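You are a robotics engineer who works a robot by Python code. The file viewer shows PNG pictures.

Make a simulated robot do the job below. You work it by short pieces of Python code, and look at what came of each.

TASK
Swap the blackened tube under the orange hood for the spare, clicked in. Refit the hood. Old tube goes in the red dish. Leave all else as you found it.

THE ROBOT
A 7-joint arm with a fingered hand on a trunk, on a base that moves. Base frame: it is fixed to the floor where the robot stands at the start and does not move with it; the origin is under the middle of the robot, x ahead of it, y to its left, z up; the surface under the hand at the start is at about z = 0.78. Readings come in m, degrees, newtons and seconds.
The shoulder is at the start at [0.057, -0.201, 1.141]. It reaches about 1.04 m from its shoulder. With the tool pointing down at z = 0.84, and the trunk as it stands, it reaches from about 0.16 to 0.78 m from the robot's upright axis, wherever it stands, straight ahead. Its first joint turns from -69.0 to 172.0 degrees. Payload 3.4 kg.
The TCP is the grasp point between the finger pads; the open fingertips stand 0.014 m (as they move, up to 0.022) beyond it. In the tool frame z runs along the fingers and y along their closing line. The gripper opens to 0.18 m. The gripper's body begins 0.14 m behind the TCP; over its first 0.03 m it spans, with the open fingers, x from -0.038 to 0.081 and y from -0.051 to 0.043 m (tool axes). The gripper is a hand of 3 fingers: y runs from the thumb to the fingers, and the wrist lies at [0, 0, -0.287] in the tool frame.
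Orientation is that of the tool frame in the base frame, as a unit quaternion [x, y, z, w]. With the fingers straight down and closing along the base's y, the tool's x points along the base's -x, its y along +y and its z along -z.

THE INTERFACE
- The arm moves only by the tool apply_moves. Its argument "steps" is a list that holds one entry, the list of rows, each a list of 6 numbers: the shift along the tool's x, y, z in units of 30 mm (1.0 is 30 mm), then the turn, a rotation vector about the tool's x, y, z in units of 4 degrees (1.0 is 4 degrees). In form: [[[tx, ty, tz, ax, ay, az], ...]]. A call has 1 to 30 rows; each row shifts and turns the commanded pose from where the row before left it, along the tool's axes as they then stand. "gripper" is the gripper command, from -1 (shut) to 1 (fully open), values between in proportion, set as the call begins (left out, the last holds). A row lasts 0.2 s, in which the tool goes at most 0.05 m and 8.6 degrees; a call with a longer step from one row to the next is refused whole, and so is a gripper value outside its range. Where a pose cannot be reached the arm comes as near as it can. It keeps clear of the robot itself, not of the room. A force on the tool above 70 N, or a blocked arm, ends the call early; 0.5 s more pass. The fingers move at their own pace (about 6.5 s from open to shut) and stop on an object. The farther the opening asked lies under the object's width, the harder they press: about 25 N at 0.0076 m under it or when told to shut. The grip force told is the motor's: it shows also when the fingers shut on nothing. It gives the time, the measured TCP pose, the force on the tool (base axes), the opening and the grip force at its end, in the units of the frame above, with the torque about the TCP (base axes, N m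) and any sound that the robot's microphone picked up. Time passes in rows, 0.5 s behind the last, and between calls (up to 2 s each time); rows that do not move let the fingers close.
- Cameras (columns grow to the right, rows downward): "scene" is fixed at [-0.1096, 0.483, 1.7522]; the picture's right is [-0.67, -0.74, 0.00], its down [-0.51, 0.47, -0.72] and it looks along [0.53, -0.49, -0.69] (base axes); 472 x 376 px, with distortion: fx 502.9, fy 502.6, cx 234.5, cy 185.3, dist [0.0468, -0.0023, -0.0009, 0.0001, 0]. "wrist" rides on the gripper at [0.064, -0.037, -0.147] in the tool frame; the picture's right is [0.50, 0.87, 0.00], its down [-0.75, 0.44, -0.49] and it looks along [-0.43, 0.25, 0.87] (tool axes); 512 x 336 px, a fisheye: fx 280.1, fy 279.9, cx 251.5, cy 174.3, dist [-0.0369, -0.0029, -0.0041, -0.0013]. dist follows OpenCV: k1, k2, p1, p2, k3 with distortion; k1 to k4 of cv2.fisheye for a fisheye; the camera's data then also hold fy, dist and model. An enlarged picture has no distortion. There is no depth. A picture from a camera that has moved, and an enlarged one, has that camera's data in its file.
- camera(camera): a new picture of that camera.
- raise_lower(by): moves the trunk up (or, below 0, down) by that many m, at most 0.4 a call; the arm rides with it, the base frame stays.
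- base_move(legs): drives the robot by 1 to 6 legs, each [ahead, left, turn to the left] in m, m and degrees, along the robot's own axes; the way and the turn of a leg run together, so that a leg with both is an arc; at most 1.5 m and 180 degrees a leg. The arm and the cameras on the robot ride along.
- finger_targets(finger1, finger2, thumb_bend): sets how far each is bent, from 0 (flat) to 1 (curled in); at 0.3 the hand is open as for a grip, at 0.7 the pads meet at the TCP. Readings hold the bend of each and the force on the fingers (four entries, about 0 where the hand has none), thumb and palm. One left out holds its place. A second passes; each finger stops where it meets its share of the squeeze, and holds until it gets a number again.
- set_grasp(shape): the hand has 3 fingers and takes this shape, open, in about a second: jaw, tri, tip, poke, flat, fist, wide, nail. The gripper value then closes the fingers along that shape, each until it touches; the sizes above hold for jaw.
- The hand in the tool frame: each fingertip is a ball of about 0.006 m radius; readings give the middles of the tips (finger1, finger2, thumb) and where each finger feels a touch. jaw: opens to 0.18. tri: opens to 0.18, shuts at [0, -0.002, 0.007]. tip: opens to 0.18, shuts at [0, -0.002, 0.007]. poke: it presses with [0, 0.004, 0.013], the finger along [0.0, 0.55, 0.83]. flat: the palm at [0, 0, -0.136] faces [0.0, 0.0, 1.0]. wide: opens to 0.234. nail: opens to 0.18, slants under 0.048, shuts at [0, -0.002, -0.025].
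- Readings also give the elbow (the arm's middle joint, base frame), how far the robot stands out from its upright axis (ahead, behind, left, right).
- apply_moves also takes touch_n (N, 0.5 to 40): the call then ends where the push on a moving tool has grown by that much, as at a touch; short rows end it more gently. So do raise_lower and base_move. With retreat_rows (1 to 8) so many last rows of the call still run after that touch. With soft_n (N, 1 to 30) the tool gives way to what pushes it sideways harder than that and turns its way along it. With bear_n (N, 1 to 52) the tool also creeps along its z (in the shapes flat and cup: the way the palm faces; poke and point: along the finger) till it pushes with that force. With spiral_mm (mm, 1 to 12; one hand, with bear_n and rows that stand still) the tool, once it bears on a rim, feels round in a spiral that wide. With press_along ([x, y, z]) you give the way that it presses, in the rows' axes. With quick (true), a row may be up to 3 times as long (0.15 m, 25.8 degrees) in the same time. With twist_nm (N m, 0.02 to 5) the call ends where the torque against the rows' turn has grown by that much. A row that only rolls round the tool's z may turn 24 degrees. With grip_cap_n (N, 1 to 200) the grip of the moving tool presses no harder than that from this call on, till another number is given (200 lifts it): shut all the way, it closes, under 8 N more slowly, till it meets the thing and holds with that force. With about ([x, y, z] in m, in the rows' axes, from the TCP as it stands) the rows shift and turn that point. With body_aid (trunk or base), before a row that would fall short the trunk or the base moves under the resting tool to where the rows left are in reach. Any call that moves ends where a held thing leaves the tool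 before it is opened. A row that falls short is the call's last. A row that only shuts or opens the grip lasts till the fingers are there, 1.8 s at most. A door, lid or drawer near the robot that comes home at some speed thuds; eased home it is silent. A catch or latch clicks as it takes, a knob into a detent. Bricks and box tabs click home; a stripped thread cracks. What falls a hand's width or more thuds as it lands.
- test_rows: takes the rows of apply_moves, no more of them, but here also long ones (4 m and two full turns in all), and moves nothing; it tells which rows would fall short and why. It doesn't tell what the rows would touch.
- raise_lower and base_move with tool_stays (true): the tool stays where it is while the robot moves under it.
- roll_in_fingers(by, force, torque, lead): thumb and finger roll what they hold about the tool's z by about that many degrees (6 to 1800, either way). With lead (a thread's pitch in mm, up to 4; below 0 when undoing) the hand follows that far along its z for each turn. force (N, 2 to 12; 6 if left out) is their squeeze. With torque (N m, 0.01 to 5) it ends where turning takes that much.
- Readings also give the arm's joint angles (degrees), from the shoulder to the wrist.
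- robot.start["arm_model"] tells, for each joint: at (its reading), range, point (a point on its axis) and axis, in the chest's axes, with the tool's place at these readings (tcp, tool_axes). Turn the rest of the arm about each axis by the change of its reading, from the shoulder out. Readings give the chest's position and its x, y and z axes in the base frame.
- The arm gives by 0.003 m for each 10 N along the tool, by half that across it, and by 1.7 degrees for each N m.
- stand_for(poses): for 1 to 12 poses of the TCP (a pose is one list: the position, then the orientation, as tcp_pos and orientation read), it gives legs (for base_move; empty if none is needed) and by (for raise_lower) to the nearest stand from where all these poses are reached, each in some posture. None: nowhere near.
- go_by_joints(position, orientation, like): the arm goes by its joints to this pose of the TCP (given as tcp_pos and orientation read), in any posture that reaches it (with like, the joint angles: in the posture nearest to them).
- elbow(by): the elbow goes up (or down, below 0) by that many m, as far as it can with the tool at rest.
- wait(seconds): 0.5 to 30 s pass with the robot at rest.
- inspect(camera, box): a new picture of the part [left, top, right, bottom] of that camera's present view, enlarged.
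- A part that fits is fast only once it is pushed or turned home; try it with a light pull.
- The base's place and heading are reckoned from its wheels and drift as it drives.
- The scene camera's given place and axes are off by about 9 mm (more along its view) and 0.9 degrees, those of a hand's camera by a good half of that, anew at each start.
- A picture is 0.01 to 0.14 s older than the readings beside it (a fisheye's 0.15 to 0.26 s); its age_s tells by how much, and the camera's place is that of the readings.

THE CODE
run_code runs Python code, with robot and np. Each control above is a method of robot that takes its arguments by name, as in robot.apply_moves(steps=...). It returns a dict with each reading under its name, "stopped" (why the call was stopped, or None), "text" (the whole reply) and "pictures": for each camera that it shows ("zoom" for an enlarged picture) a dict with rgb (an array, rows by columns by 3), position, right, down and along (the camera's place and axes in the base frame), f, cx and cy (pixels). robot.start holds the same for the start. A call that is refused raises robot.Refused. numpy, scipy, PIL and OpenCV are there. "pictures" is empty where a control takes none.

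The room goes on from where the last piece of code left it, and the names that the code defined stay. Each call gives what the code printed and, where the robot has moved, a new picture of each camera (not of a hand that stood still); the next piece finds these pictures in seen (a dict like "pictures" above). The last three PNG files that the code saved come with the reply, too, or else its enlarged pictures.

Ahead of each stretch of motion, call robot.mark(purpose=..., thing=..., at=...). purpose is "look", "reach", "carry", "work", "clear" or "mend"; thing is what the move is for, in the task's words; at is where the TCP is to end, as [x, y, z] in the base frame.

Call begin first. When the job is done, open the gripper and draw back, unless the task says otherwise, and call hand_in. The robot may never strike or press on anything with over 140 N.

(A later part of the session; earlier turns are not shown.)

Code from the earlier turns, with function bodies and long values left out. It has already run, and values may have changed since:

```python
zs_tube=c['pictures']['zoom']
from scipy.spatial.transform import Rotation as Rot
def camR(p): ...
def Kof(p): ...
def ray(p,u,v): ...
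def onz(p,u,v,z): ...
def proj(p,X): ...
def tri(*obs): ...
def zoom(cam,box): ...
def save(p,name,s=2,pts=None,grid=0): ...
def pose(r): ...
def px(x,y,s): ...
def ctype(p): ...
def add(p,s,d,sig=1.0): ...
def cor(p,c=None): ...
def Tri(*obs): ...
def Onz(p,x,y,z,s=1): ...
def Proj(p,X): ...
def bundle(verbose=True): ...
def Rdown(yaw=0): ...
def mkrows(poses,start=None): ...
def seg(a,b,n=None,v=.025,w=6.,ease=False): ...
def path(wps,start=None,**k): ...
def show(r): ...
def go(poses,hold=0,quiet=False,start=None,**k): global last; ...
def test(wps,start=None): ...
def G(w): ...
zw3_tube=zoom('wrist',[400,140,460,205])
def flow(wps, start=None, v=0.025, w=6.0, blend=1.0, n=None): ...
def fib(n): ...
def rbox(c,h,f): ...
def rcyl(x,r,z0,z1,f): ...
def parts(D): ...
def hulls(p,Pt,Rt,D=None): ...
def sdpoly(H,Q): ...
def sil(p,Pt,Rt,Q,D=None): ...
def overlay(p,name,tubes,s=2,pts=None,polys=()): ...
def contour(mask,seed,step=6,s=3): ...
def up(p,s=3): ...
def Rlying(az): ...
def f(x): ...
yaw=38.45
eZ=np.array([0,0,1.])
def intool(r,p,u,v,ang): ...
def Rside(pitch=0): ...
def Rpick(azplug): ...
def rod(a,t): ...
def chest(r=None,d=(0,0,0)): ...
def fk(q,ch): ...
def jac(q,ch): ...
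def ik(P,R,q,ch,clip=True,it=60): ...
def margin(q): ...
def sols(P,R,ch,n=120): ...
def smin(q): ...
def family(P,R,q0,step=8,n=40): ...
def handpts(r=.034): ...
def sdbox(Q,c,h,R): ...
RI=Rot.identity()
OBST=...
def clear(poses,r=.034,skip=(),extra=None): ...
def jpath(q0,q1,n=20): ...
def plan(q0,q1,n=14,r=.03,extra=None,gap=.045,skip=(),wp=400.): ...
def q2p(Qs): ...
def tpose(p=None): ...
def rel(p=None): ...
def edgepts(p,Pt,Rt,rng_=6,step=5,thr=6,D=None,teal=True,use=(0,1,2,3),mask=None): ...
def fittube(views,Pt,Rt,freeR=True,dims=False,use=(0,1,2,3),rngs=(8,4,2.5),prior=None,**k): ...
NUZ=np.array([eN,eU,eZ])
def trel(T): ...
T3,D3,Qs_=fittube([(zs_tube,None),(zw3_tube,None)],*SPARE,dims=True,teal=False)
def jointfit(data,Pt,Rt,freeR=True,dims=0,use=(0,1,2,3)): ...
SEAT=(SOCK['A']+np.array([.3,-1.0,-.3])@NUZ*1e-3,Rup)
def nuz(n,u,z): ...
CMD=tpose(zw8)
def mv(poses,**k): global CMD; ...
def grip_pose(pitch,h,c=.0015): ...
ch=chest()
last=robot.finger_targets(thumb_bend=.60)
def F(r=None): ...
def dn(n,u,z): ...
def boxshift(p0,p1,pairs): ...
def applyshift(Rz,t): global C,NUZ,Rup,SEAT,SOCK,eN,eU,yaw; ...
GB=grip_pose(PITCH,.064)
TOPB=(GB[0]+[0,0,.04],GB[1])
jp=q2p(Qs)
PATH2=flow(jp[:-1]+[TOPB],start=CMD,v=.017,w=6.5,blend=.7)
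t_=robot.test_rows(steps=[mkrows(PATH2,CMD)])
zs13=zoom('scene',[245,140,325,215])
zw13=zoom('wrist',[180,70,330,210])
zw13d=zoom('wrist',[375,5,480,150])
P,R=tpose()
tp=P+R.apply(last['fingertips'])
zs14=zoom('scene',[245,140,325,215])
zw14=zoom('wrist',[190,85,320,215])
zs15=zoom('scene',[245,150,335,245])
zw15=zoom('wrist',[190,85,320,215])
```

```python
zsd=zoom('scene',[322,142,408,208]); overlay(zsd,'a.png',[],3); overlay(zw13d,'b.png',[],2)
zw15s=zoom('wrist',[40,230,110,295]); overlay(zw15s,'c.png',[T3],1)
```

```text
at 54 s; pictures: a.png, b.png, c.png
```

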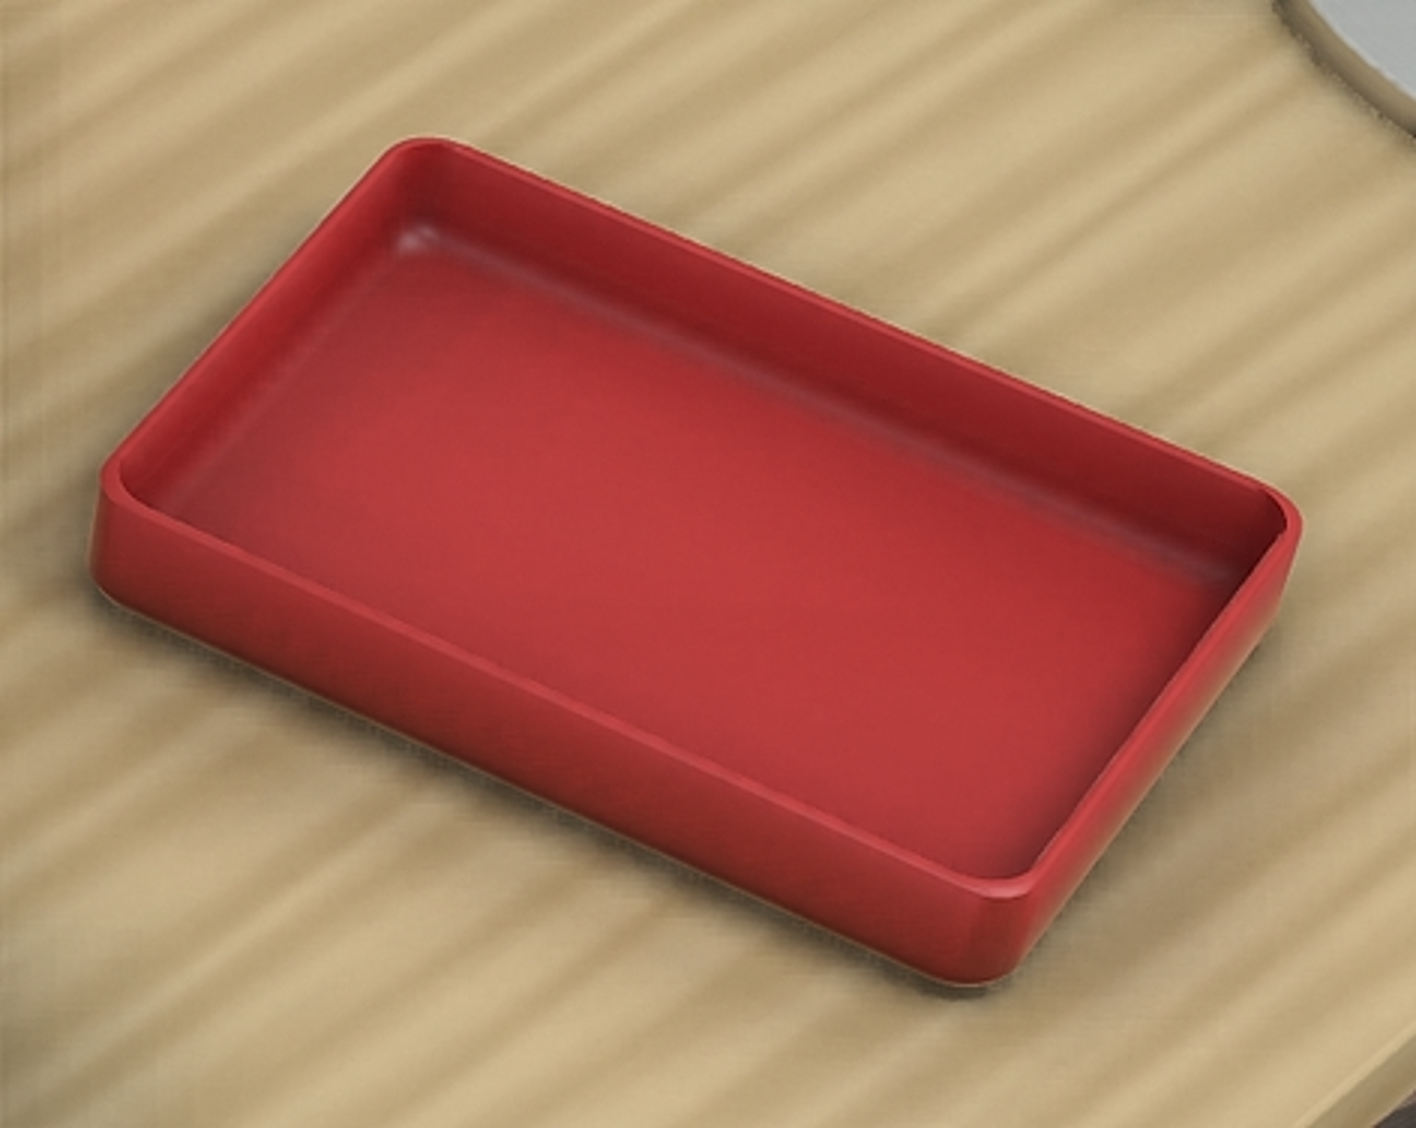

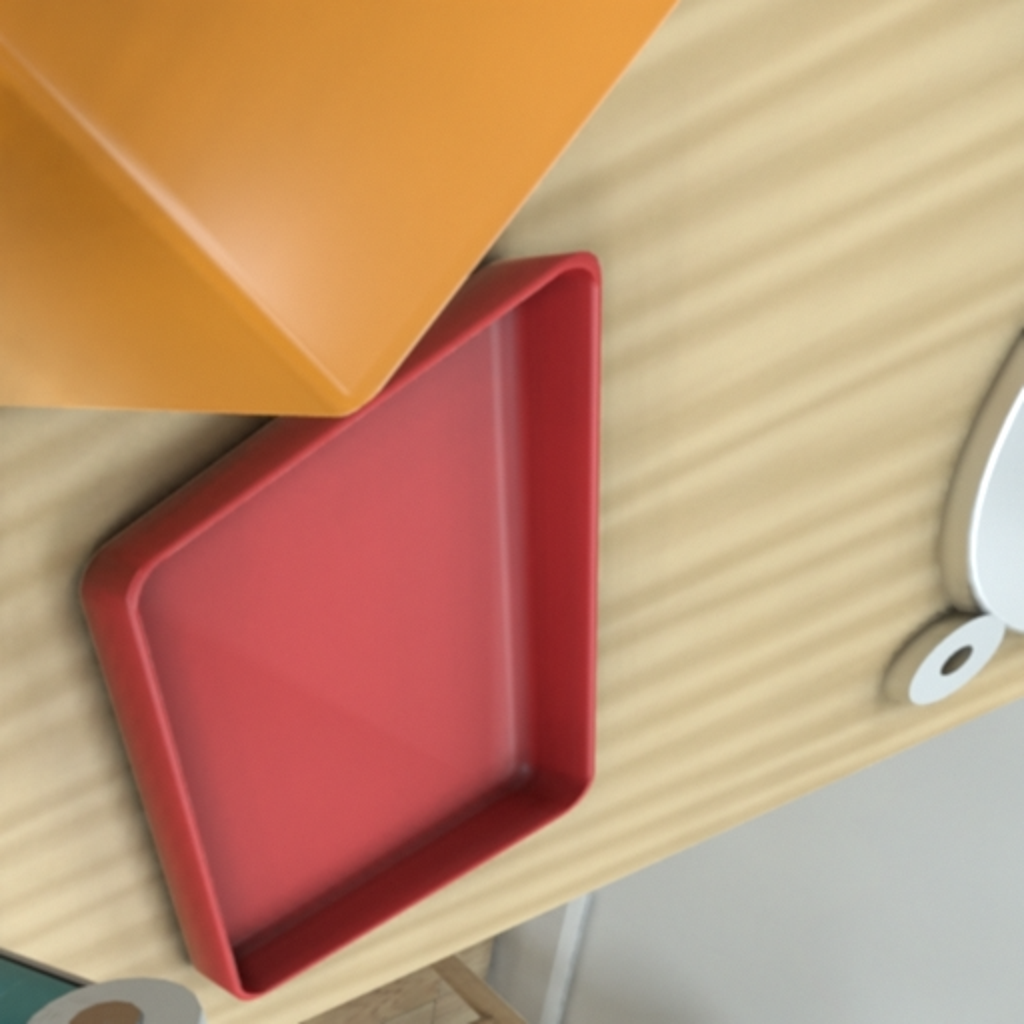

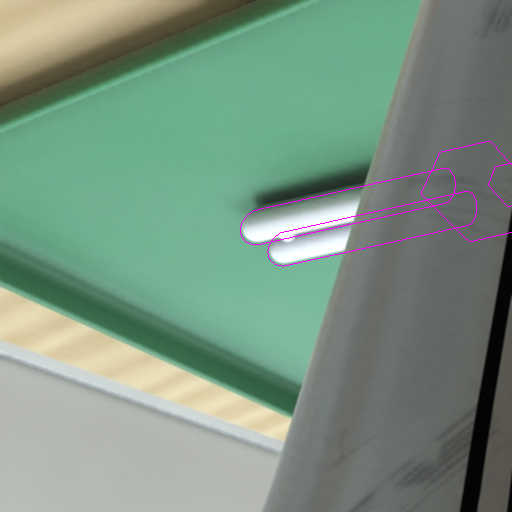

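```python
cs=[((412,122),(602,237)),((1316,503),(594,803)),((1012,914),(240,1005)),((86,490),(122,577))]
Dc=np.array([Tri((zsd,*px(*a,3)),(zw13d,*px(*b,2)))[0] for a,b in cs]); print(Dc)
zr=Dc[:,2].mean(); Dc=np.array([Onz(zsd,*a,zr,3) for a,b in cs]); DC=Dc.mean(0); eL=(Dc[0]-Dc[1]+Dc[3]-Dc[2])/2; DL=np.linalg.norm(eL); eL/=DL; DW=np.linalg.norm(Dc[0]-Dc[3]); azD=np.degrees(np.arctan2(eL[1],eL[0])); print(DC,DL,DW,azD)
Rd=Rot.from_euler('z',azD,degrees=True); OBST.pop('dish',None)
for nm,c_,h_ in (('dn',[-DL/2+.0015,0],[.0015,DW/2]),('df',[DL/2-.0015,0],[.0015,DW/2]),('dl',[0,DW/2-.0015],[DL/2,.0015]),('dr',[0,-DW/2+.0015],[DL/2,.0015])):
    OBST[nm]=(np.r_[DC[:2],(zr+.779)/2]+Rd.apply(c_+[0]),np.array(h_+[(zr-.779)/2]),Rd)
OBST['table']=(np.array([.55,-.4,.76]),np.array([.255,.67,.022]),RI)
def handpts(r=.034):
    out=[]
    for a in (30,150,-90):
        e=np.array([np.cos(np.radians(a)),np.sin(np.radians(a)),0]); J=[(.03,-.14),(.053+.3*r,-.073),(.026+.72*r,-.023),(r,.0065)]
        for j,((r0,z0),(r1_,z1_)) in enumerate(zip(J,J[1:])):
            for t in np.linspace(0,1,6): out.append(list(e*(r0+(r1_-r0)*t)+[0,0,z0+(z1_-z0)*t])+[.0105 if t==0 else (.0075 if j==2 else .0085)])
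    out+=[[0,0,z,.048] for z in (-.17,-.2,-.24)]+[[0,0,-.287,.06],[.064,-.037,-.155,.028]]
    return np.array(out)
Pg,Rg=tpose(zw14); INH=(Rg.inv().apply(SEAT[0]+[0,0,.001]-Pg),Rg.inv()*SEAT[1])
def tubepts(INH):
    V=[[s*.0073,0,z,.006] for s in(-1,1) for z in(.03,.05,.083)]+[[s*.015,t*.008,z,.001] for s in(-1,1) for t in(-1,1) for z in(.001,.019)]+[[s*.006,t*.003,-.0125,.001] for s in(-1,1) for t in(-1,1)]
    V=np.array(V); return np.c_[INH[1].apply(V[:,:3])+INH[0],V[:,3]]
TP=tubepts(INH)
def Raz(az,pitch): return Rot.from_euler('z',az-yaw,degrees=True)*Rside(pitch)
def laypose(e,az,s=.012):
    R=Raz(az,e); Q=R.apply(TP[:,:3]); mid=R.apply(INH[1].apply([0,0,.038])+INH[0])
    P=DC+s*eL-mid; P[2]=.7825-(Q[:,2]-TP[:,3]).min(); return P,R
for e in (18,21,24,27,30):
    L=laypose(e,azD+5); top=L[0]+L[1].apply(INH[1].apply([0,0,.083])+INH[0])
    q=ik(*L,[100,110,-95,120,-90,10,0],ch)
    print(e,L[0],'end falls',round(top[2]-.788,3),{k:v[0] for k,v in clear([L],r=.03).items() if v[0]<.04},None if q is None else (np.round(q),round(smin(q),3)))
```

```text
[[ 0.5193 -0.5102  0.8044]
 [ 0.3532 -0.5439  0.8062]
 [ 0.3302 -0.4303  0.8018]
 [ 0.496  -0.3964  0.801 ]]
[ 0.4242 -0.4686  0.8034] 0.16886476077750118 0.11914826188582862 11.796526108403054
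18 [ 0.4063 -0.4751  0.8022] end falls 0.013 {'dn': -0.009, 'dl': 0.007, 'dr': -0.008, 'table': -0.006} None
21 [ 0.4066 -0.475   0.8057] end falls 0.017 {'dn': -0.009, 'dl': 0.007, 'dr': -0.008, 'table': -0.001} (array([ 132.,  147., -139.,  111.,  -56.,   36.,  -82.]), np.float64(0.104))
24 [ 0.4071 -0.4748  0.8091] end falls 0.021 {'dn': -0.007, 'dl': 0.007, 'dr': -0.007, 'table': 0.003} (array([ 132.,  146., -136.,  112.,  -63.,   37.,  -74.]), np.float64(0.099))
27 [ 0.4076 -0.4747  0.8125] end falls 0.025 {'dn': -0.0, 'dl': 0.009, 'dr': -0.002, 'table': 0.007} (array([ 128.,  142., -135.,  113.,  -64.,   35.,  -70.]), np.float64(0.093))
30 [ 0.4082 -0.4745  0.8157] end falls 0.029 {'dn': 0.006, 'dl': 0.011, 'dr': 0.0, 'table': 0.01} (array([ 123.,  138., -133.,  114.,  -65.,   32.,  -65.]), np.float64(0.087))
at 54 s; pictures: none, as the robot has not moved
```

```python
ch=chest(); AZ=azD+6; E=42
RL=Raz(AZ,E); eA=np.array([np.cos(np.radians(AZ)),np.sin(np.radians(AZ)),0]); eS=np.array([-eA[1],eA[0],0])
plug_t=INH[1].apply([0,0,-.0135])+INH[0]; grip_t=INH[1].apply([0,0,.064])+INH[0]
PLUG=np.r_[DC[:2],.7825+.0036]+.058*eA+.003*eS
L1=(PLUG-RL.apply(plug_t),RL)
def lower(inc):
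    g=PLUG+.0775*(-eA*np.cos(np.radians(inc))+eZ*np.sin(np.radians(inc))); return g-RL.apply(grip_t),RL
L2=lower(10)
print(L1[0],lower(30.4)[0],L2[0]); print({k:v[0] for k,v in clear([L2],r=.017).items() if v[0]<.04},{k:v[0] for k,v in clear([L2],r=.026).items() if v[0]<.04})
UP=(CMD[0]+[0,0,.035],CMD[1])
qs=ik(*UP,last['joint angles'],ch); PL=(L1[0]+[0,0,.04],RL); qe=ik(*PL,[110,120,-110,115,-75,40,-50],ch); print(qs,qe)
Qs=plan(qs,qe,n=12,wp=800,gap=.035,r=.017,extra=TP,skip=('A',)); jp=q2p(Qs)
for q,(p,R_) in zip(Qs,jp): print(np.round(q),round(smin(q),3),p,R_.apply([0,0,1]))
PATH3=flow(jp+[(L1[0]+[0,0,.006],RL)],start=CMD,v=.02,w=6,blend=.7); print(len(PATH3),clear(PATH3[3:-2],r=.017,extra=TP,skip=('A',)))
r=test(PATH3+[L2],start=CMD)
```

```text
[ 0.4118 -0.4694  0.8308] [ 0.4117 -0.4694  0.8307] [ 0.4027 -0.4723  0.805 ]
{'dn': 0.007, 'dl': 0.016, 'dr': 0.01, 'table': 0.005} {'dn': 0.004, 'dl': 0.01, 'dr': 0.005, 'table': 0.001}
[ 113.7528   44.2404 -104.8157   89.7291  -76.5147   98.9916    7.8622] [ 106.9658  127.1383 -111.767   119.2398  -73.8561   38.9124  -38.9865]
[ 114.   44. -105.   90.  -77.   99.    8.] 0.148 [ 0.5281 -0.2118  0.929 ] [-0.1685 -0.1218 -0.9781]
[ 115.   53. -104.   93.  -75.   95.    4.] 0.149 [ 0.5222 -0.2364  0.9342] [-0.1295  0.0012 -0.9916]
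[ 115.   61. -104.   96.  -73.   91.   -0.] 0.15 [ 0.5159 -0.2607  0.9363] [-0.074   0.1148 -0.9906]
[ 115.   69. -104.   99.  -72.   86.   -4.] 0.148 [ 0.509  -0.2846  0.9364] [-0.0036  0.2145 -0.9767]
[ 115.   77. -104.  102.  -71.   82.   -8.] 0.146 [ 0.5011 -0.3077  0.9345] [ 0.078   0.2965 -0.9518]
[ 115.   85. -104.  105.  -71.   77.  -12.] 0.141 [ 0.4914 -0.3294  0.9305] [ 0.1657  0.3582 -0.9188]
[ 114.   92. -104.  107.  -70.   72.  -16.] 0.134 [ 0.4806 -0.3503  0.9251] [ 0.2576  0.3986 -0.8802]
[ 113.  100. -105.  110.  -70.   67.  -20.] 0.126 [ 0.4693 -0.3707  0.9188] [ 0.351   0.4171 -0.8383]
[ 113.  107. -106.  113.  -70.   61.  -24.] 0.117 [ 0.4576 -0.3908  0.9118] [ 0.4424  0.4137 -0.7957]
[ 111.  113. -107.  115.  -71.   56.  -28.] 0.108 [ 0.4458 -0.4107  0.9039] [ 0.528   0.3895 -0.7547]
[ 110.  119. -108.  117.  -71.   50.  -32.] 0.1 [ 0.434  -0.4305  0.8949] [ 0.6034  0.3472 -0.7179]
[ 109.  124. -110.  118.  -72.   44.  -35.] 0.091 [ 0.4226 -0.4501  0.8842] [ 0.6646  0.2912 -0.6882]
[ 107.  127. -112.  119.  -74.   39.  -39.] 0.081 [ 0.4118 -0.4694  0.8708] [ 0.7076  0.2271 -0.6691]
22 {'hood': (0.035, 9), 'knob': (0.119, 8), 'plate': (0.031, 0), 'card': (0.1, 0), 'B': (0.063, 0), 'C': (0.086, 0), 'D': (0.033, 4), 'dn': (0.058, 16), 'df': (0.025, 16), 'dl': (0.034, 16), 'dr': (0.051, 16), 'table': (0.029, 16)}
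every row is in reach
fingertips at the last pose, as now bent (base frame): [[0.406, -0.484, 0.794], [0.397, -0.458, 0.794], [0.41, -0.468, 0.805]]
at 54 s; pictures: scene, wrist
```

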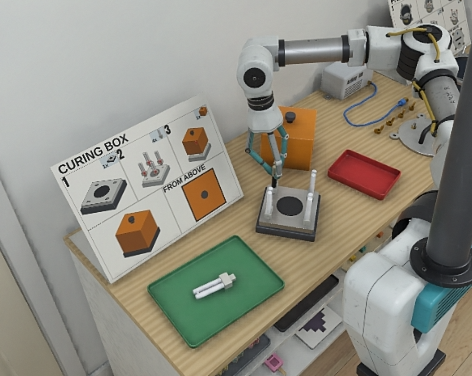

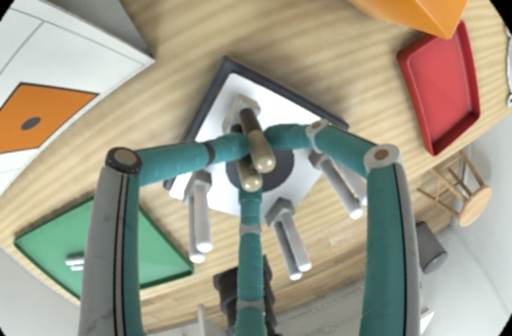

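```python
AZ=azD+3; E=45
RL=Raz(AZ,E); eA=np.array([np.cos(np.radians(AZ)),np.sin(np.radians(AZ)),0]); eS=np.array([-eA[1],eA[0],0])
PLUG=np.r_[DC[:2],.7825+.0034]+.057*eA+.003*eS
L1=(PLUG-RL.apply(plug_t),RL); L2=lower(10)
PL=(L1[0]+[0,0,.04],RL); qe=ik(*PL,qe,ch)
Qs=plan(qs,qe,n=12,wp=800,gap=.035,r=.017,extra=TP,skip=('A',)); jp=q2p(Qs)
PATH3=flow([UP]+jp[1:]+[(L1[0]+[0,0,.004],RL)],start=CMD,v=.018,w=6,blend=.7); print(len(PATH3),clear(PATH3[3:-2],r=.017,extra=TP,skip=('A',)))
t_=robot.test_rows(steps=[mkrows(PATH3+[L2],CMD)]); print(t_['text'])
if 'every row' in t_['text']:
    robot.mark(purpose='carry',thing='old tube',at=[float(x) for x in L2[0]])
    r=mv(PATH3); print(tpose()[0],CMD[0])
P,R=tpose(); TT=(P+R.apply(INH[0]),R*INH[1])
zs16=zoom('scene',[322,130,415,208]); overlay(zs16,'a.png',[TT],2)
zw16=zoom('wrist',[150,40,400,250]); overlay(zw16,'b.png',[TT],2)
zs16b=zoom('scene',[245,165,324,228]); overlay(zs16b,'c.png',[],3)
```

```text
25 {'hood': (0.034, 11), 'knob': (0.119, 10), 'plate': (0.029, 0), 'card': (0.097, 0), 'B': (0.058, 0), 'C': (0.086, 1), 'D': (0.033, 5), 'dn': (0.059, 19), 'df': (0.024, 19), 'dl': (0.036, 19), 'dr': (0.047, 19), 'table': (0.025, 19)}
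every row is in reach
fingertips at the last pose, as now bent (base frame): [[0.404, -0.483, 0.794], [0.397, -0.456, 0.794], [0.409, -0.467, 0.805]]
stopped None; clock 59.8; tcp_pos [0.4115, -0.4673, 0.8368]; orientation [0.728, -0.566, 0.237, -0.306]; wrist_force [-0.5, 0.0, 0.2]; ft_torque [0.02, 0.0, -0.02]; grip_width 0.0124; finger_force 13.2; bend [0.66, 0.66, 0.69]; finger forces [11.3, 10.6, 0.0, 0.0, 13.1, 0.1]; fingertips [[0.0141, 0.0083, 0.0068], [-0.0143, 0.0079, 0.0068], [-0.0007, -0.0064, 0.0055]]; joint angles [111.2, 127.3, -115.3, 121.5, -85.8, 39.9, -27.2]; elbow [-0.1429, -0.5257, 1.0766]; 
  + touch [[0.0113, 0.0047, 0.0055], [-0.0107, 0.0057, 0.0065], [-0.0001, -0.004, 0.0066]]
  + joints allow a turn about the tool's z of [340.0, -140.0]
[ 0.4113 -0.4685  0.8383] [ 0.4131 -0.4684  0.8382]
at 60 s; pictures: scene, wrist, a.png, b.png, c.png
```

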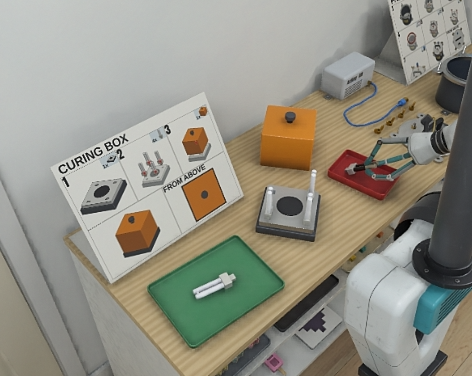

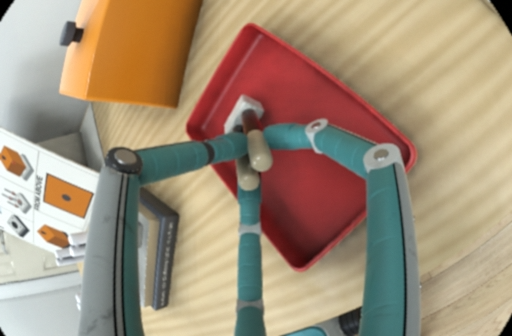

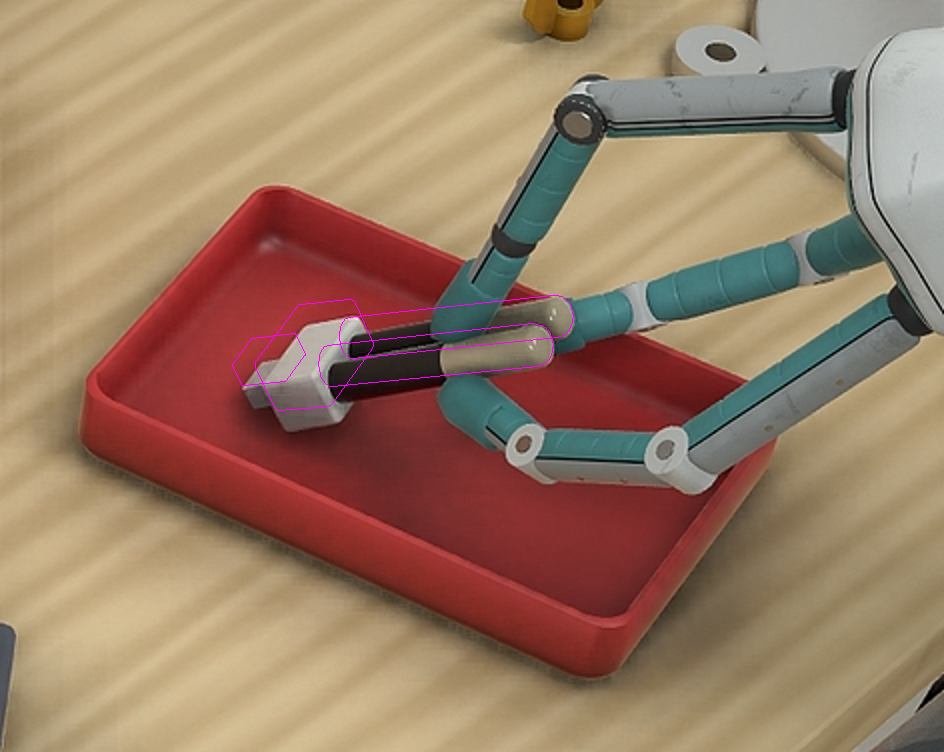

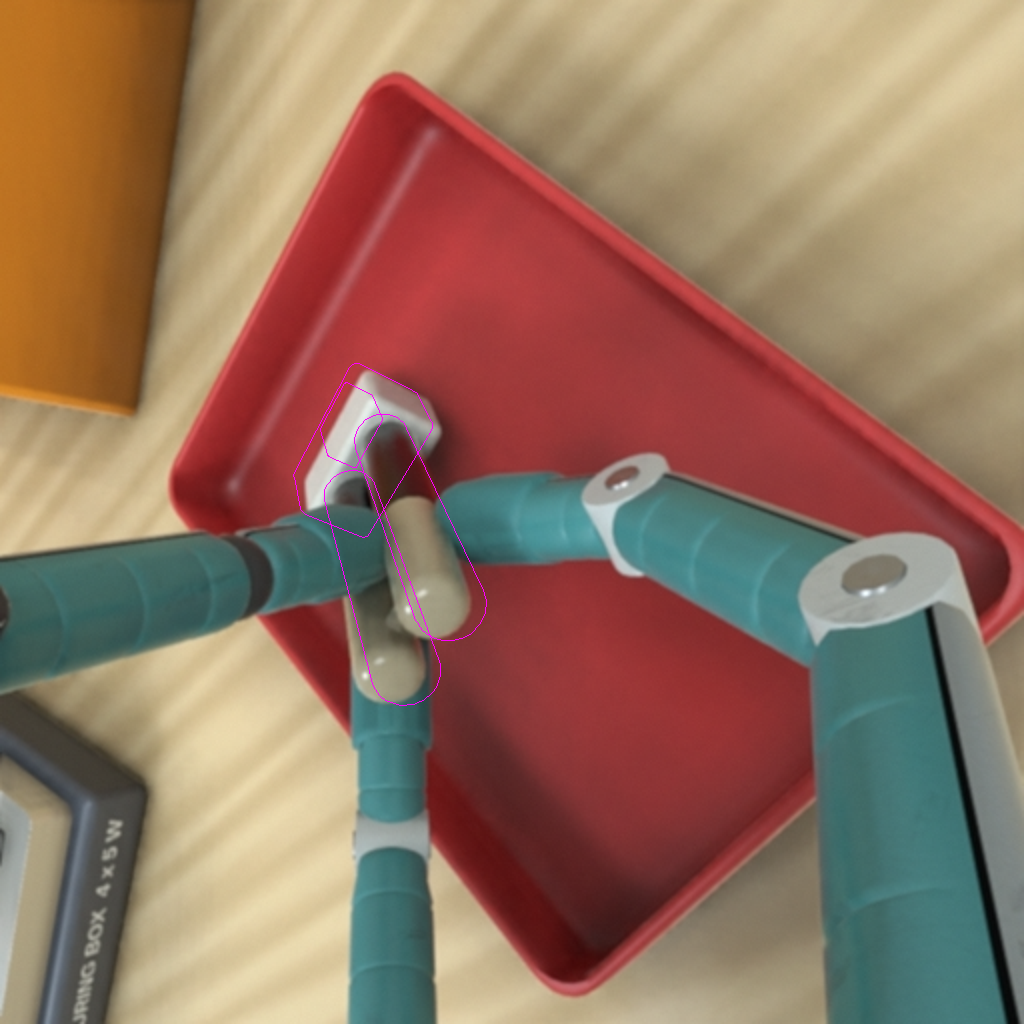

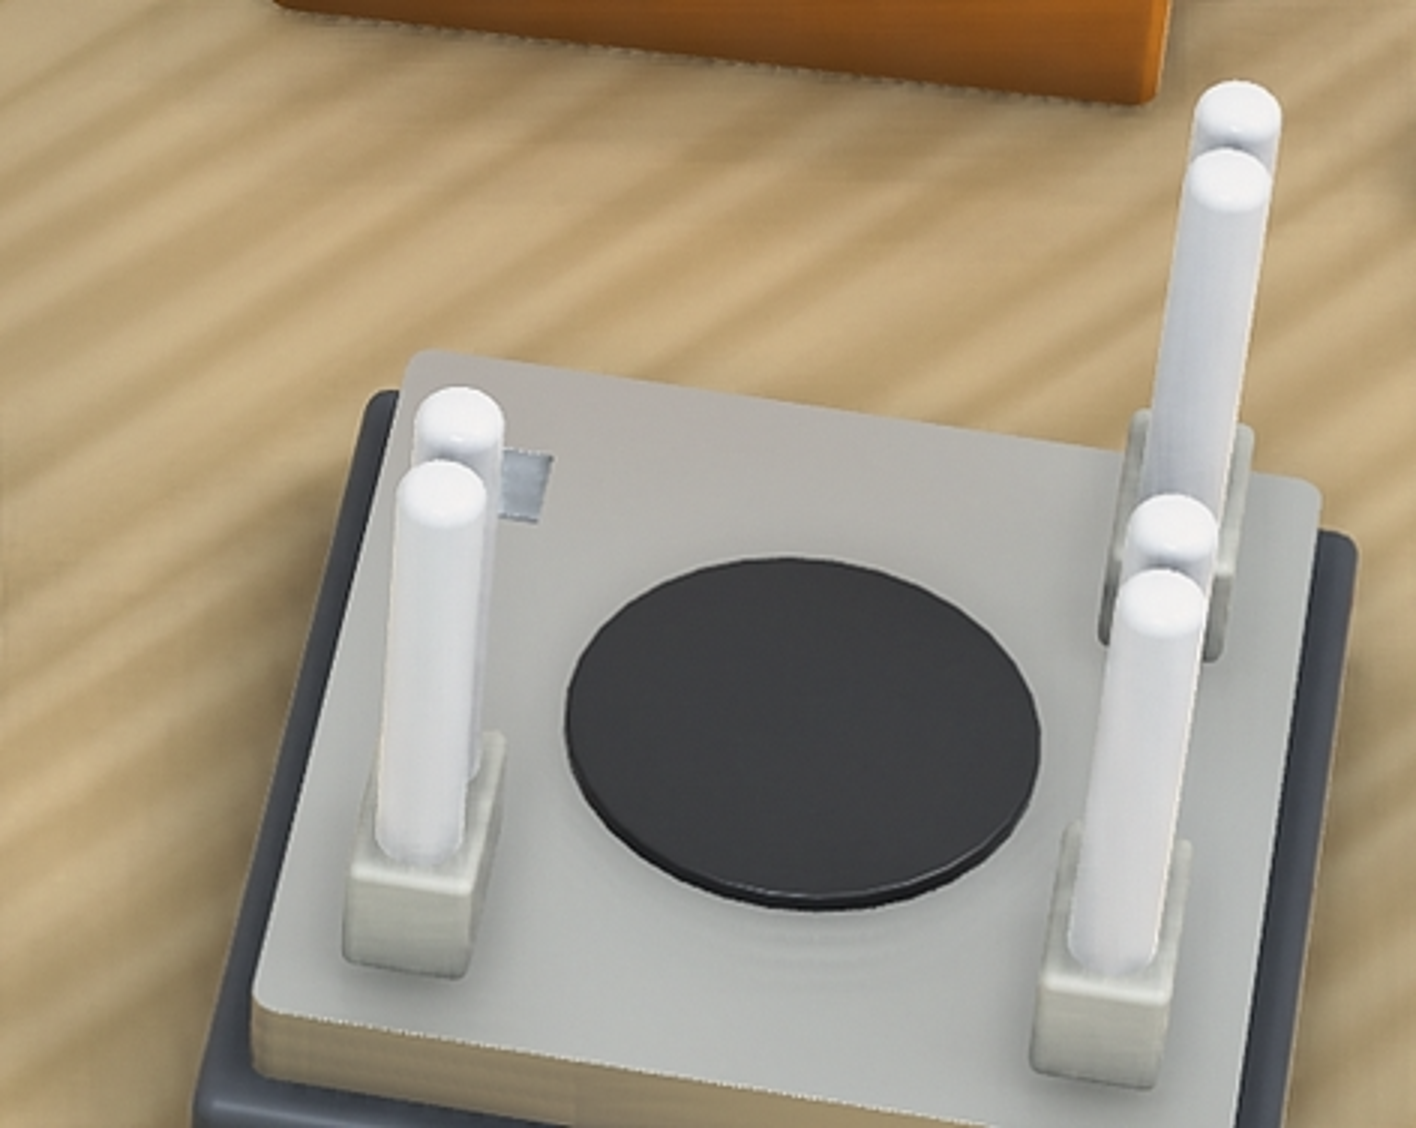

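```python
off=np.array([.0015,0,0])
r=mv([(lower(i)[0]+off,RL) for i in (33,29,25,21,17,14,11.5,10.5)],grip_cap_n=5,touch_n=6); print(tpose()[0],CMD[0])
zs17=zoom('scene',[322,130,415,208]); overlay(zs17,'a.png',[],2)
zw17=zoom('wrist',[150,40,400,250]); overlay(zw17,'b.png',[],2)
```

```text
stopped None; clock 61.9; tcp_pos [0.4011, -0.4702, 0.8064]; orientation [0.727, -0.565, 0.241, -0.308]; wrist_force [-0.5, -0.6, 5.1]; ft_torque [0.08, -0.27, 0.02]; grip_width 0.0141; finger_force 5.0; bend [0.65, 0.65, 0.69]; finger forces [6.5, 5.5, 0.1, 0.0, 18.6, 0.0]; fingertips [[0.0155, 0.0089, 0.0074], [-0.0154, 0.0095, 0.0061], [0.0002, -0.0093, 0.0076]]; joint angles [112.7, 129.0, -121.6, 119.8, -85.6, 36.2, -32.3]; elbow [-0.1501, -0.514, 1.066]; 
  + touch [[0.0124, 0.0066, 0.0058], [-0.0118, 0.0063, 0.0059], [-0.0004, -0.0093, 0.0133]]
  + joints allow a turn about the tool's z of [350.0, -140.0]
[ 0.4028 -0.4705  0.8075] [ 0.4035 -0.4713  0.8056]
at 62 s; pictures: scene, wrist, a.png, b.png
```

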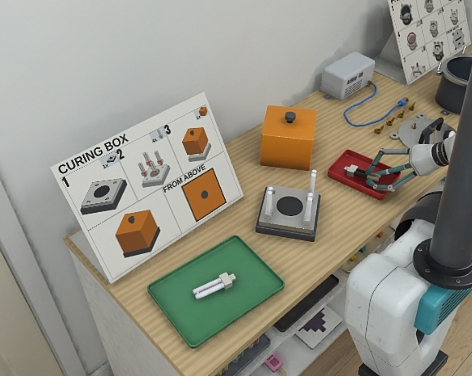

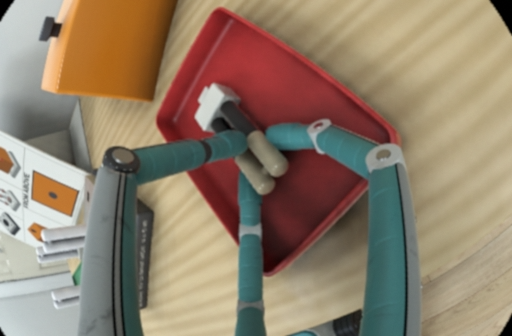

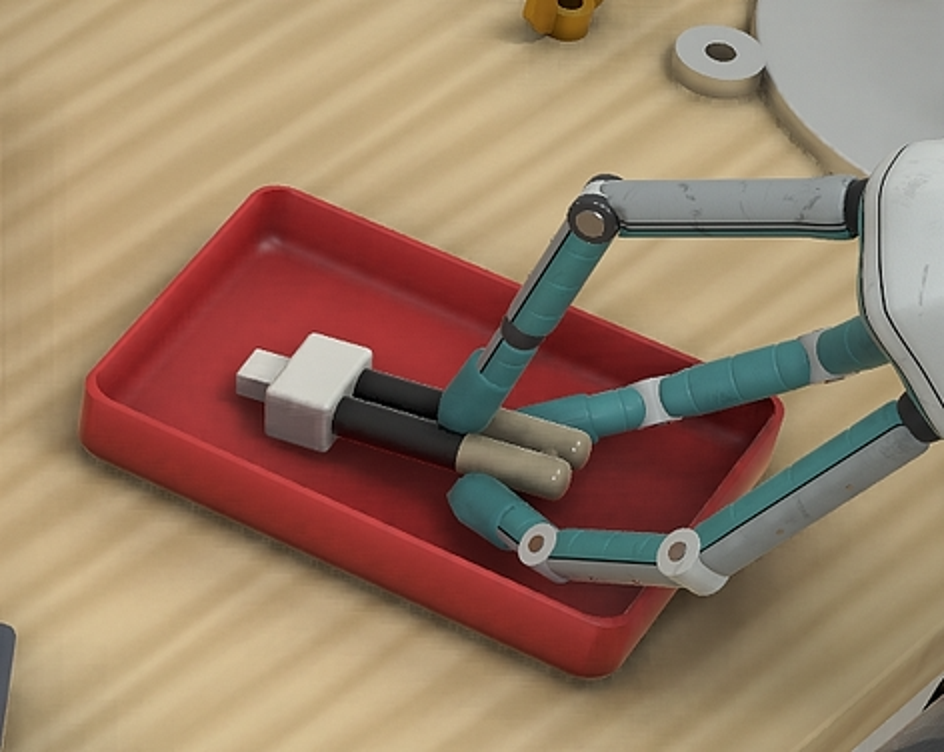

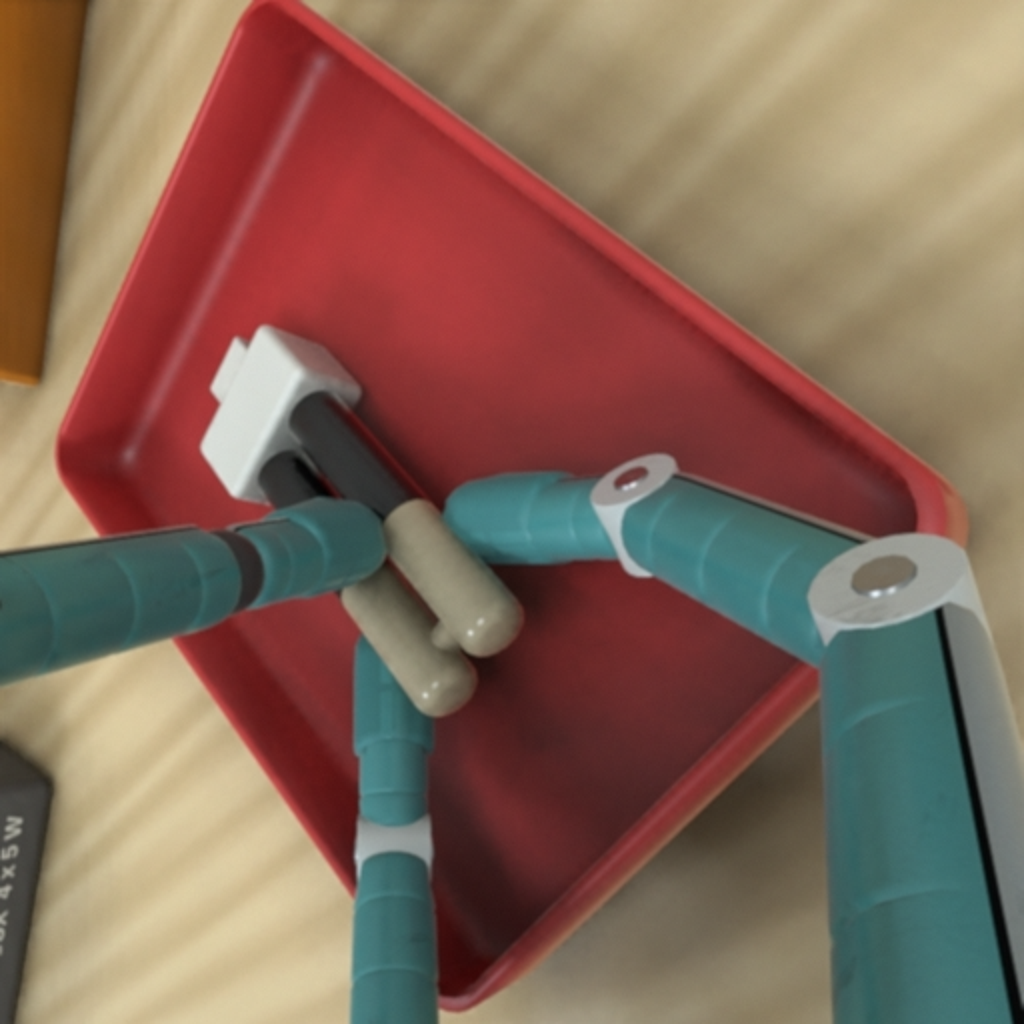

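```python
robot.mark(purpose='clear',thing='old tube',at=[float(x) for x in CMD[0]])
r=mv([CMD],hold=1,gripper=G(.040))
zs18=zoom('scene',[322,130,415,208]); overlay(zs18,'a.png',[],2)
SPARE,_,_=fittube([(zs_tube,None),(zw3_tube,None)],*T3,teal=False); print(SPARE[0],SPARE[1].as_matrix())
ax=SPARE[1].apply([0,0,1]); yv=-ax; xv=np.cross(yv,[0,0,-1]); xv/=np.linalg.norm(xv); RP=Rot.from_matrix(np.array([xv,yv,np.cross(xv,yv)]).T)
GP=(SPARE[0]+.0698*ax-RP.apply([0,0,.0065]),RP); print(GP[0],RP.as_matrix())
OBST['old']=(np.r_[DC[:2],.79],np.array([.055,.017,.009]),Rd)
ch=chest(); UP=(CMD[0]+[-.008,0,.055],RL); PP=(GP[0]+[0,0,.03],RP)
qs=ik(*UP,last['joint angles'],ch); qe=ik(PP[0]+[0,0,.03],RP,[105,10,-100,97,-85,82,10],ch)
Qs=plan(qs,qe,n=16,wp=500,gap=.05,r=.027); jp=q2p(Qs)
for q,(p,R_) in zip(Qs,jp): print(np.round(q),round(smin(q),3),p,R_.apply([0,0,1]),fk(q,ch)[2][3])
PATH4=flow([UP]+jp[1:]+[PP],start=CMD,v=.034,w=6,blend=.6); print(len(PATH4),clear(PATH4[2:-2],r=.027))
rows=np.array(mkrows(PATH4,CMD)); print(np.linalg.norm(rows[:,:3],axis=1).max()*.03,np.linalg.norm(rows[:,3:],axis=1).max()*4)
r=test(PATH4[-29:]+[GP],start=CMD)
```

```text
stopped None; clock 63.8; tcp_pos [0.4023, -0.4703, 0.8066]; orientation [0.727, -0.565, 0.241, -0.308]; wrist_force [1.2, 0.0, 1.8]; ft_torque [0.02, 0.02, 0.03]; grip_width 0.0419; finger_force 0.0; bend [0.6, 0.6, 0.61]; finger forces [0.6, 0.8, 0.1, 0.0, 0.0, 0.0]; fingertips [[0.0247, 0.0146, 0.0071], [-0.0252, 0.0142, 0.0074], [-0.0006, -0.0263, 0.0069]]; joint angles [112.6, 128.9, -121.6, 119.9, -85.6, 36.2, -32.3]; elbow [-0.1501, -0.514, 1.066]; 
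  + mean force [-0.09, -0.17, 1.24]
  + touch [[0.0225, 0.0173, 0.0153], [-0.0532, 0.0278, -0.0259], None]
  + joints allow a turn about the tool's z of [350.0, -140.0]
fit n [139, 229] med px 0.27 sd [0.0164 0.0239 0.0276 0.0866 0.2389 0.0348]
[0.4085 0.047  0.7908] [[-0.9682 -0.0057  0.25  ]
 [ 0.2495  0.0439  0.9674]
 [-0.0165  0.999  -0.041 ]]
[0.426  0.1148 0.7944] [[ 0.9682 -0.25   -0.0103]
 [-0.2502 -0.9674 -0.0397]
 [-0.      0.041  -0.9992]]
[ 110.  129. -111.  122.  -82.   44.  -30.] 0.085 [ 0.3955 -0.4713  0.8606] [ 0.6837  0.1805 -0.7071] [-0.1575 -0.5202  1.0774]
[ 110.  126. -108.  124.  -82.   49.  -25.] 0.093 [ 0.3977 -0.4363  0.8803] [ 0.6381  0.235  -0.7332] [-0.1414 -0.5315  1.0835]
[ 111.  123. -104.  127.  -82.   54.  -20.] 0.1 [ 0.3993 -0.4013  0.8998] [ 0.5906  0.2778 -0.7577] [-0.1206 -0.544   1.0896]
[ 111.  118. -101.  129.  -81.   59.  -15.] 0.106 [ 0.4004 -0.3663  0.919 ] [ 0.5431  0.3093 -0.7806] [-0.0944 -0.5571  1.0964]
[112. 113. -98. 131. -81.  63. -11.] 0.11 [ 0.4012 -0.3313  0.9371] [ 0.4972  0.3302 -0.8023] [-0.0623 -0.5698  1.1048]
[112. 107. -95. 133. -80.  67.  -7.] 0.112 [ 0.4017 -0.2962  0.9534] [ 0.4531  0.3422 -0.8231] [-0.0238 -0.5807  1.1155]
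[113. 100. -92. 134. -79.  69.  -3.] 0.114 [ 0.4023 -0.2607  0.9664] [ 0.4093  0.3473 -0.8438] [ 0.0214 -0.5878  1.129 ]
[113.  92. -91. 134. -79.  72.  -0.] 0.117 [ 0.4035 -0.2244  0.9739] [ 0.361   0.3473 -0.8655] [ 0.0733 -0.5888  1.145 ]
[113.  83. -90. 134. -79.  73.   3.] 0.12 [ 0.4052 -0.1874  0.9748] [ 0.3064  0.3401 -0.8891] [ 0.1298 -0.5812  1.1619]
[112.  74. -90. 132. -79.  74.   5.] 0.125 [ 0.4068 -0.1501  0.9687] [ 0.2419  0.3262 -0.9138] [ 0.188  -0.5634  1.1767]
[111.  64. -91. 129. -80.  75.   7.] 0.131 [ 0.4087 -0.1126  0.958 ] [ 0.1746  0.3021 -0.9372] [ 0.2447 -0.5354  1.1879]
[110.  54. -92. 125. -80.  76.   8.] 0.138 [ 0.4112 -0.075   0.9439] [ 0.1111  0.2661 -0.9575] [ 0.2971 -0.498   1.195 ]
[109.  45. -93. 121. -80.  78.   9.] 0.144 [ 0.4142 -0.0372  0.9276] [ 0.0566  0.2186 -0.9742] [ 0.3428 -0.4526  1.1983]
[108.  36. -94. 115. -80.  79.  10.] 0.147 [0.4172 0.0007 0.9101] [ 0.015   0.1613 -0.9868] [ 0.3801 -0.401   1.1988]
[107.  26. -96. 109. -81.  80.  10.] 0.148 [0.4203 0.0387 0.8918] [-0.011   0.0967 -0.9953] [ 0.4082 -0.3452  1.1972]
[106.  17. -97. 102. -81.  82.  10.] 0.146 [0.4233 0.0767 0.8732] [-0.0197  0.0285 -0.9994] [ 0.4268 -0.2868  1.194 ]
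[105.   8. -99.  95. -82.  84.  10.] 0.142 [0.426  0.1148 0.8544] [-0.0103 -0.0397 -0.9992] [ 0.4359 -0.2274  1.1897]
26 {'hood': (0.116, 3), 'knob': (0.196, 3), 'plate': (0.106, 4), 'card': (0.147, 21), 'A': (0.101, 11), 'B': (0.048, 13), 'C': (0.048, 9), 'D': (0.048, 8), 'dn': (0.051, 0), 'df': (0.102, 0), 'dl': (0.04, 0), 'dr': (0.053, 0), 'table': (0.056, 0), 'old': (0.039, 0)}
0.03316440521245991 5.421797826908753
every row is in reach
fingertips at the last pose, as now bent (base frame): [[0.449, 0.096, 0.788], [0.401, 0.109, 0.788], [0.435, 0.141, 0.787]]
at 64 s; pictures: scene, wrist, a.png
```

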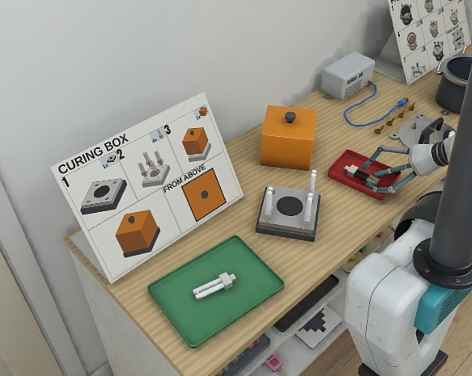

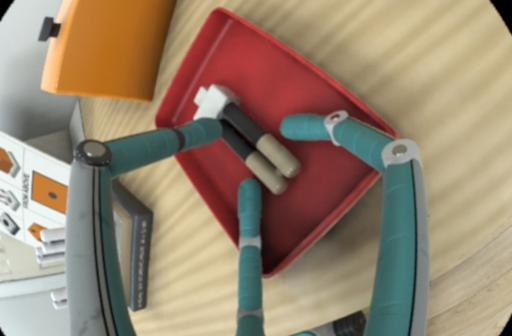

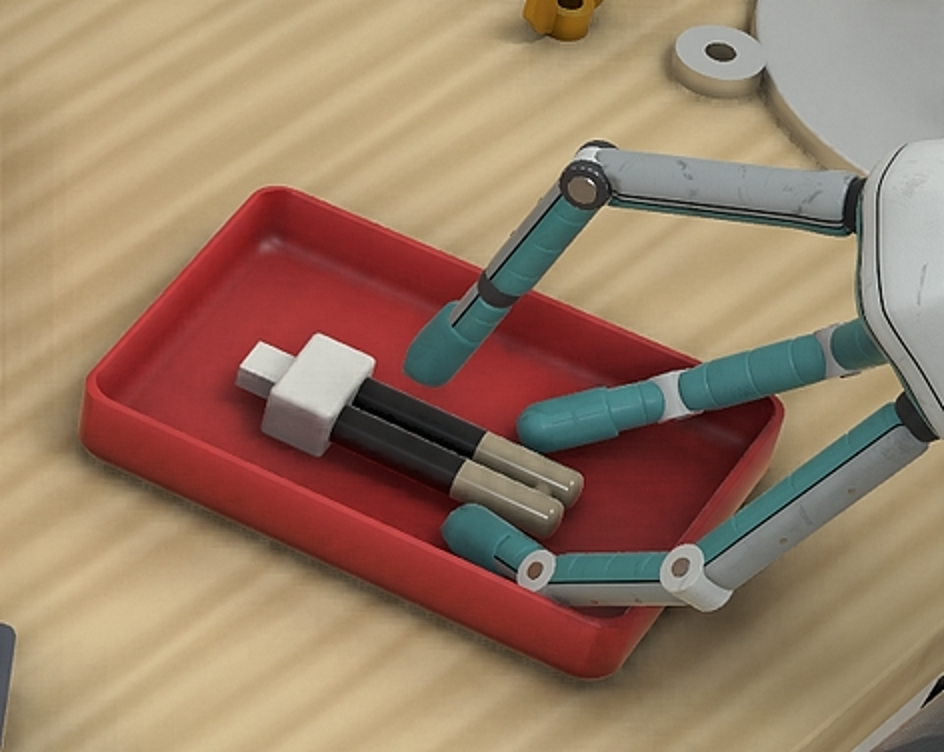

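```python
azp=np.degrees(np.arctan2(-ax[1],-ax[0])); RP=Rpick(azp)
g=SPARE[0]+.0698*ax; FLOOR=(SPARE[0]+.083*ax)[2]-.006; print(FLOOR)
GP=(np.r_[g[:2],FLOOR+.0155],RP); PP=(GP[0]+[0,0,.022],RP)
PATH4=flow([UP]+jp[1:-1]+[(PP[0]+[0,0,.03],RP),PP],start=CMD,v=.034,w=6,blend=.6); print(len(PATH4))
robot.mark(purpose='reach',thing='spare tube',at=[float(x) for x in GP[0]])
r=mv(PATH4); print(tpose()[0],CMD[0],np.degrees((tpose()[1]*RP.inv()).as_rotvec()))
P,R=tpose(); tp=P+R.apply(last['fingertips'])
zs19=zoom('scene',[172,245,251,308]); overlay(zs19,'a.png',[SPARE],2,Proj(zs19,tp))
zw19=zoom('wrist',[185,85,365,235]); overlay(zw19,'b.png',[SPARE],2,Proj(zw19,tp))
zs19d=zoom('scene',[322,130,415,208]); overlay(zs19d,'c.png',[],1)
```

```text
0.7814054102417762
26
stopped None; clock 69.5; tcp_pos [0.4283, 0.1164, 0.8178]; orientation [0.992, -0.129, -0.001, -0.001]; wrist_force [0.1, -0.3, 0.0]; ft_torque [0.01, 0.03, -0.01]; grip_width 0.0398; finger_force 0.0; bend [0.61, 0.61, 0.61]; finger forces [0.0, 0.0, 0.0, 0.0, 0.1, 0.0]; fingertips [[0.0231, 0.0127, 0.0065], [-0.0233, 0.0129, 0.0073], [-0.0006, -0.0263, 0.0069]]; joint angles [101.8, 9.6, -100.0, 97.5, -86.8, 80.3, 12.0]; elbow [0.4415, -0.2362, 1.1677]; 
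  + joints allow a turn about the tool's z of [160.0, -180.0]
[0.4284 0.1148 0.8192] [0.426  0.1145 0.8189] [ 0.1092  0.0274 -0.2978]
at 69 s; pictures: scene, wrist, a.png, b.png, c.png
```

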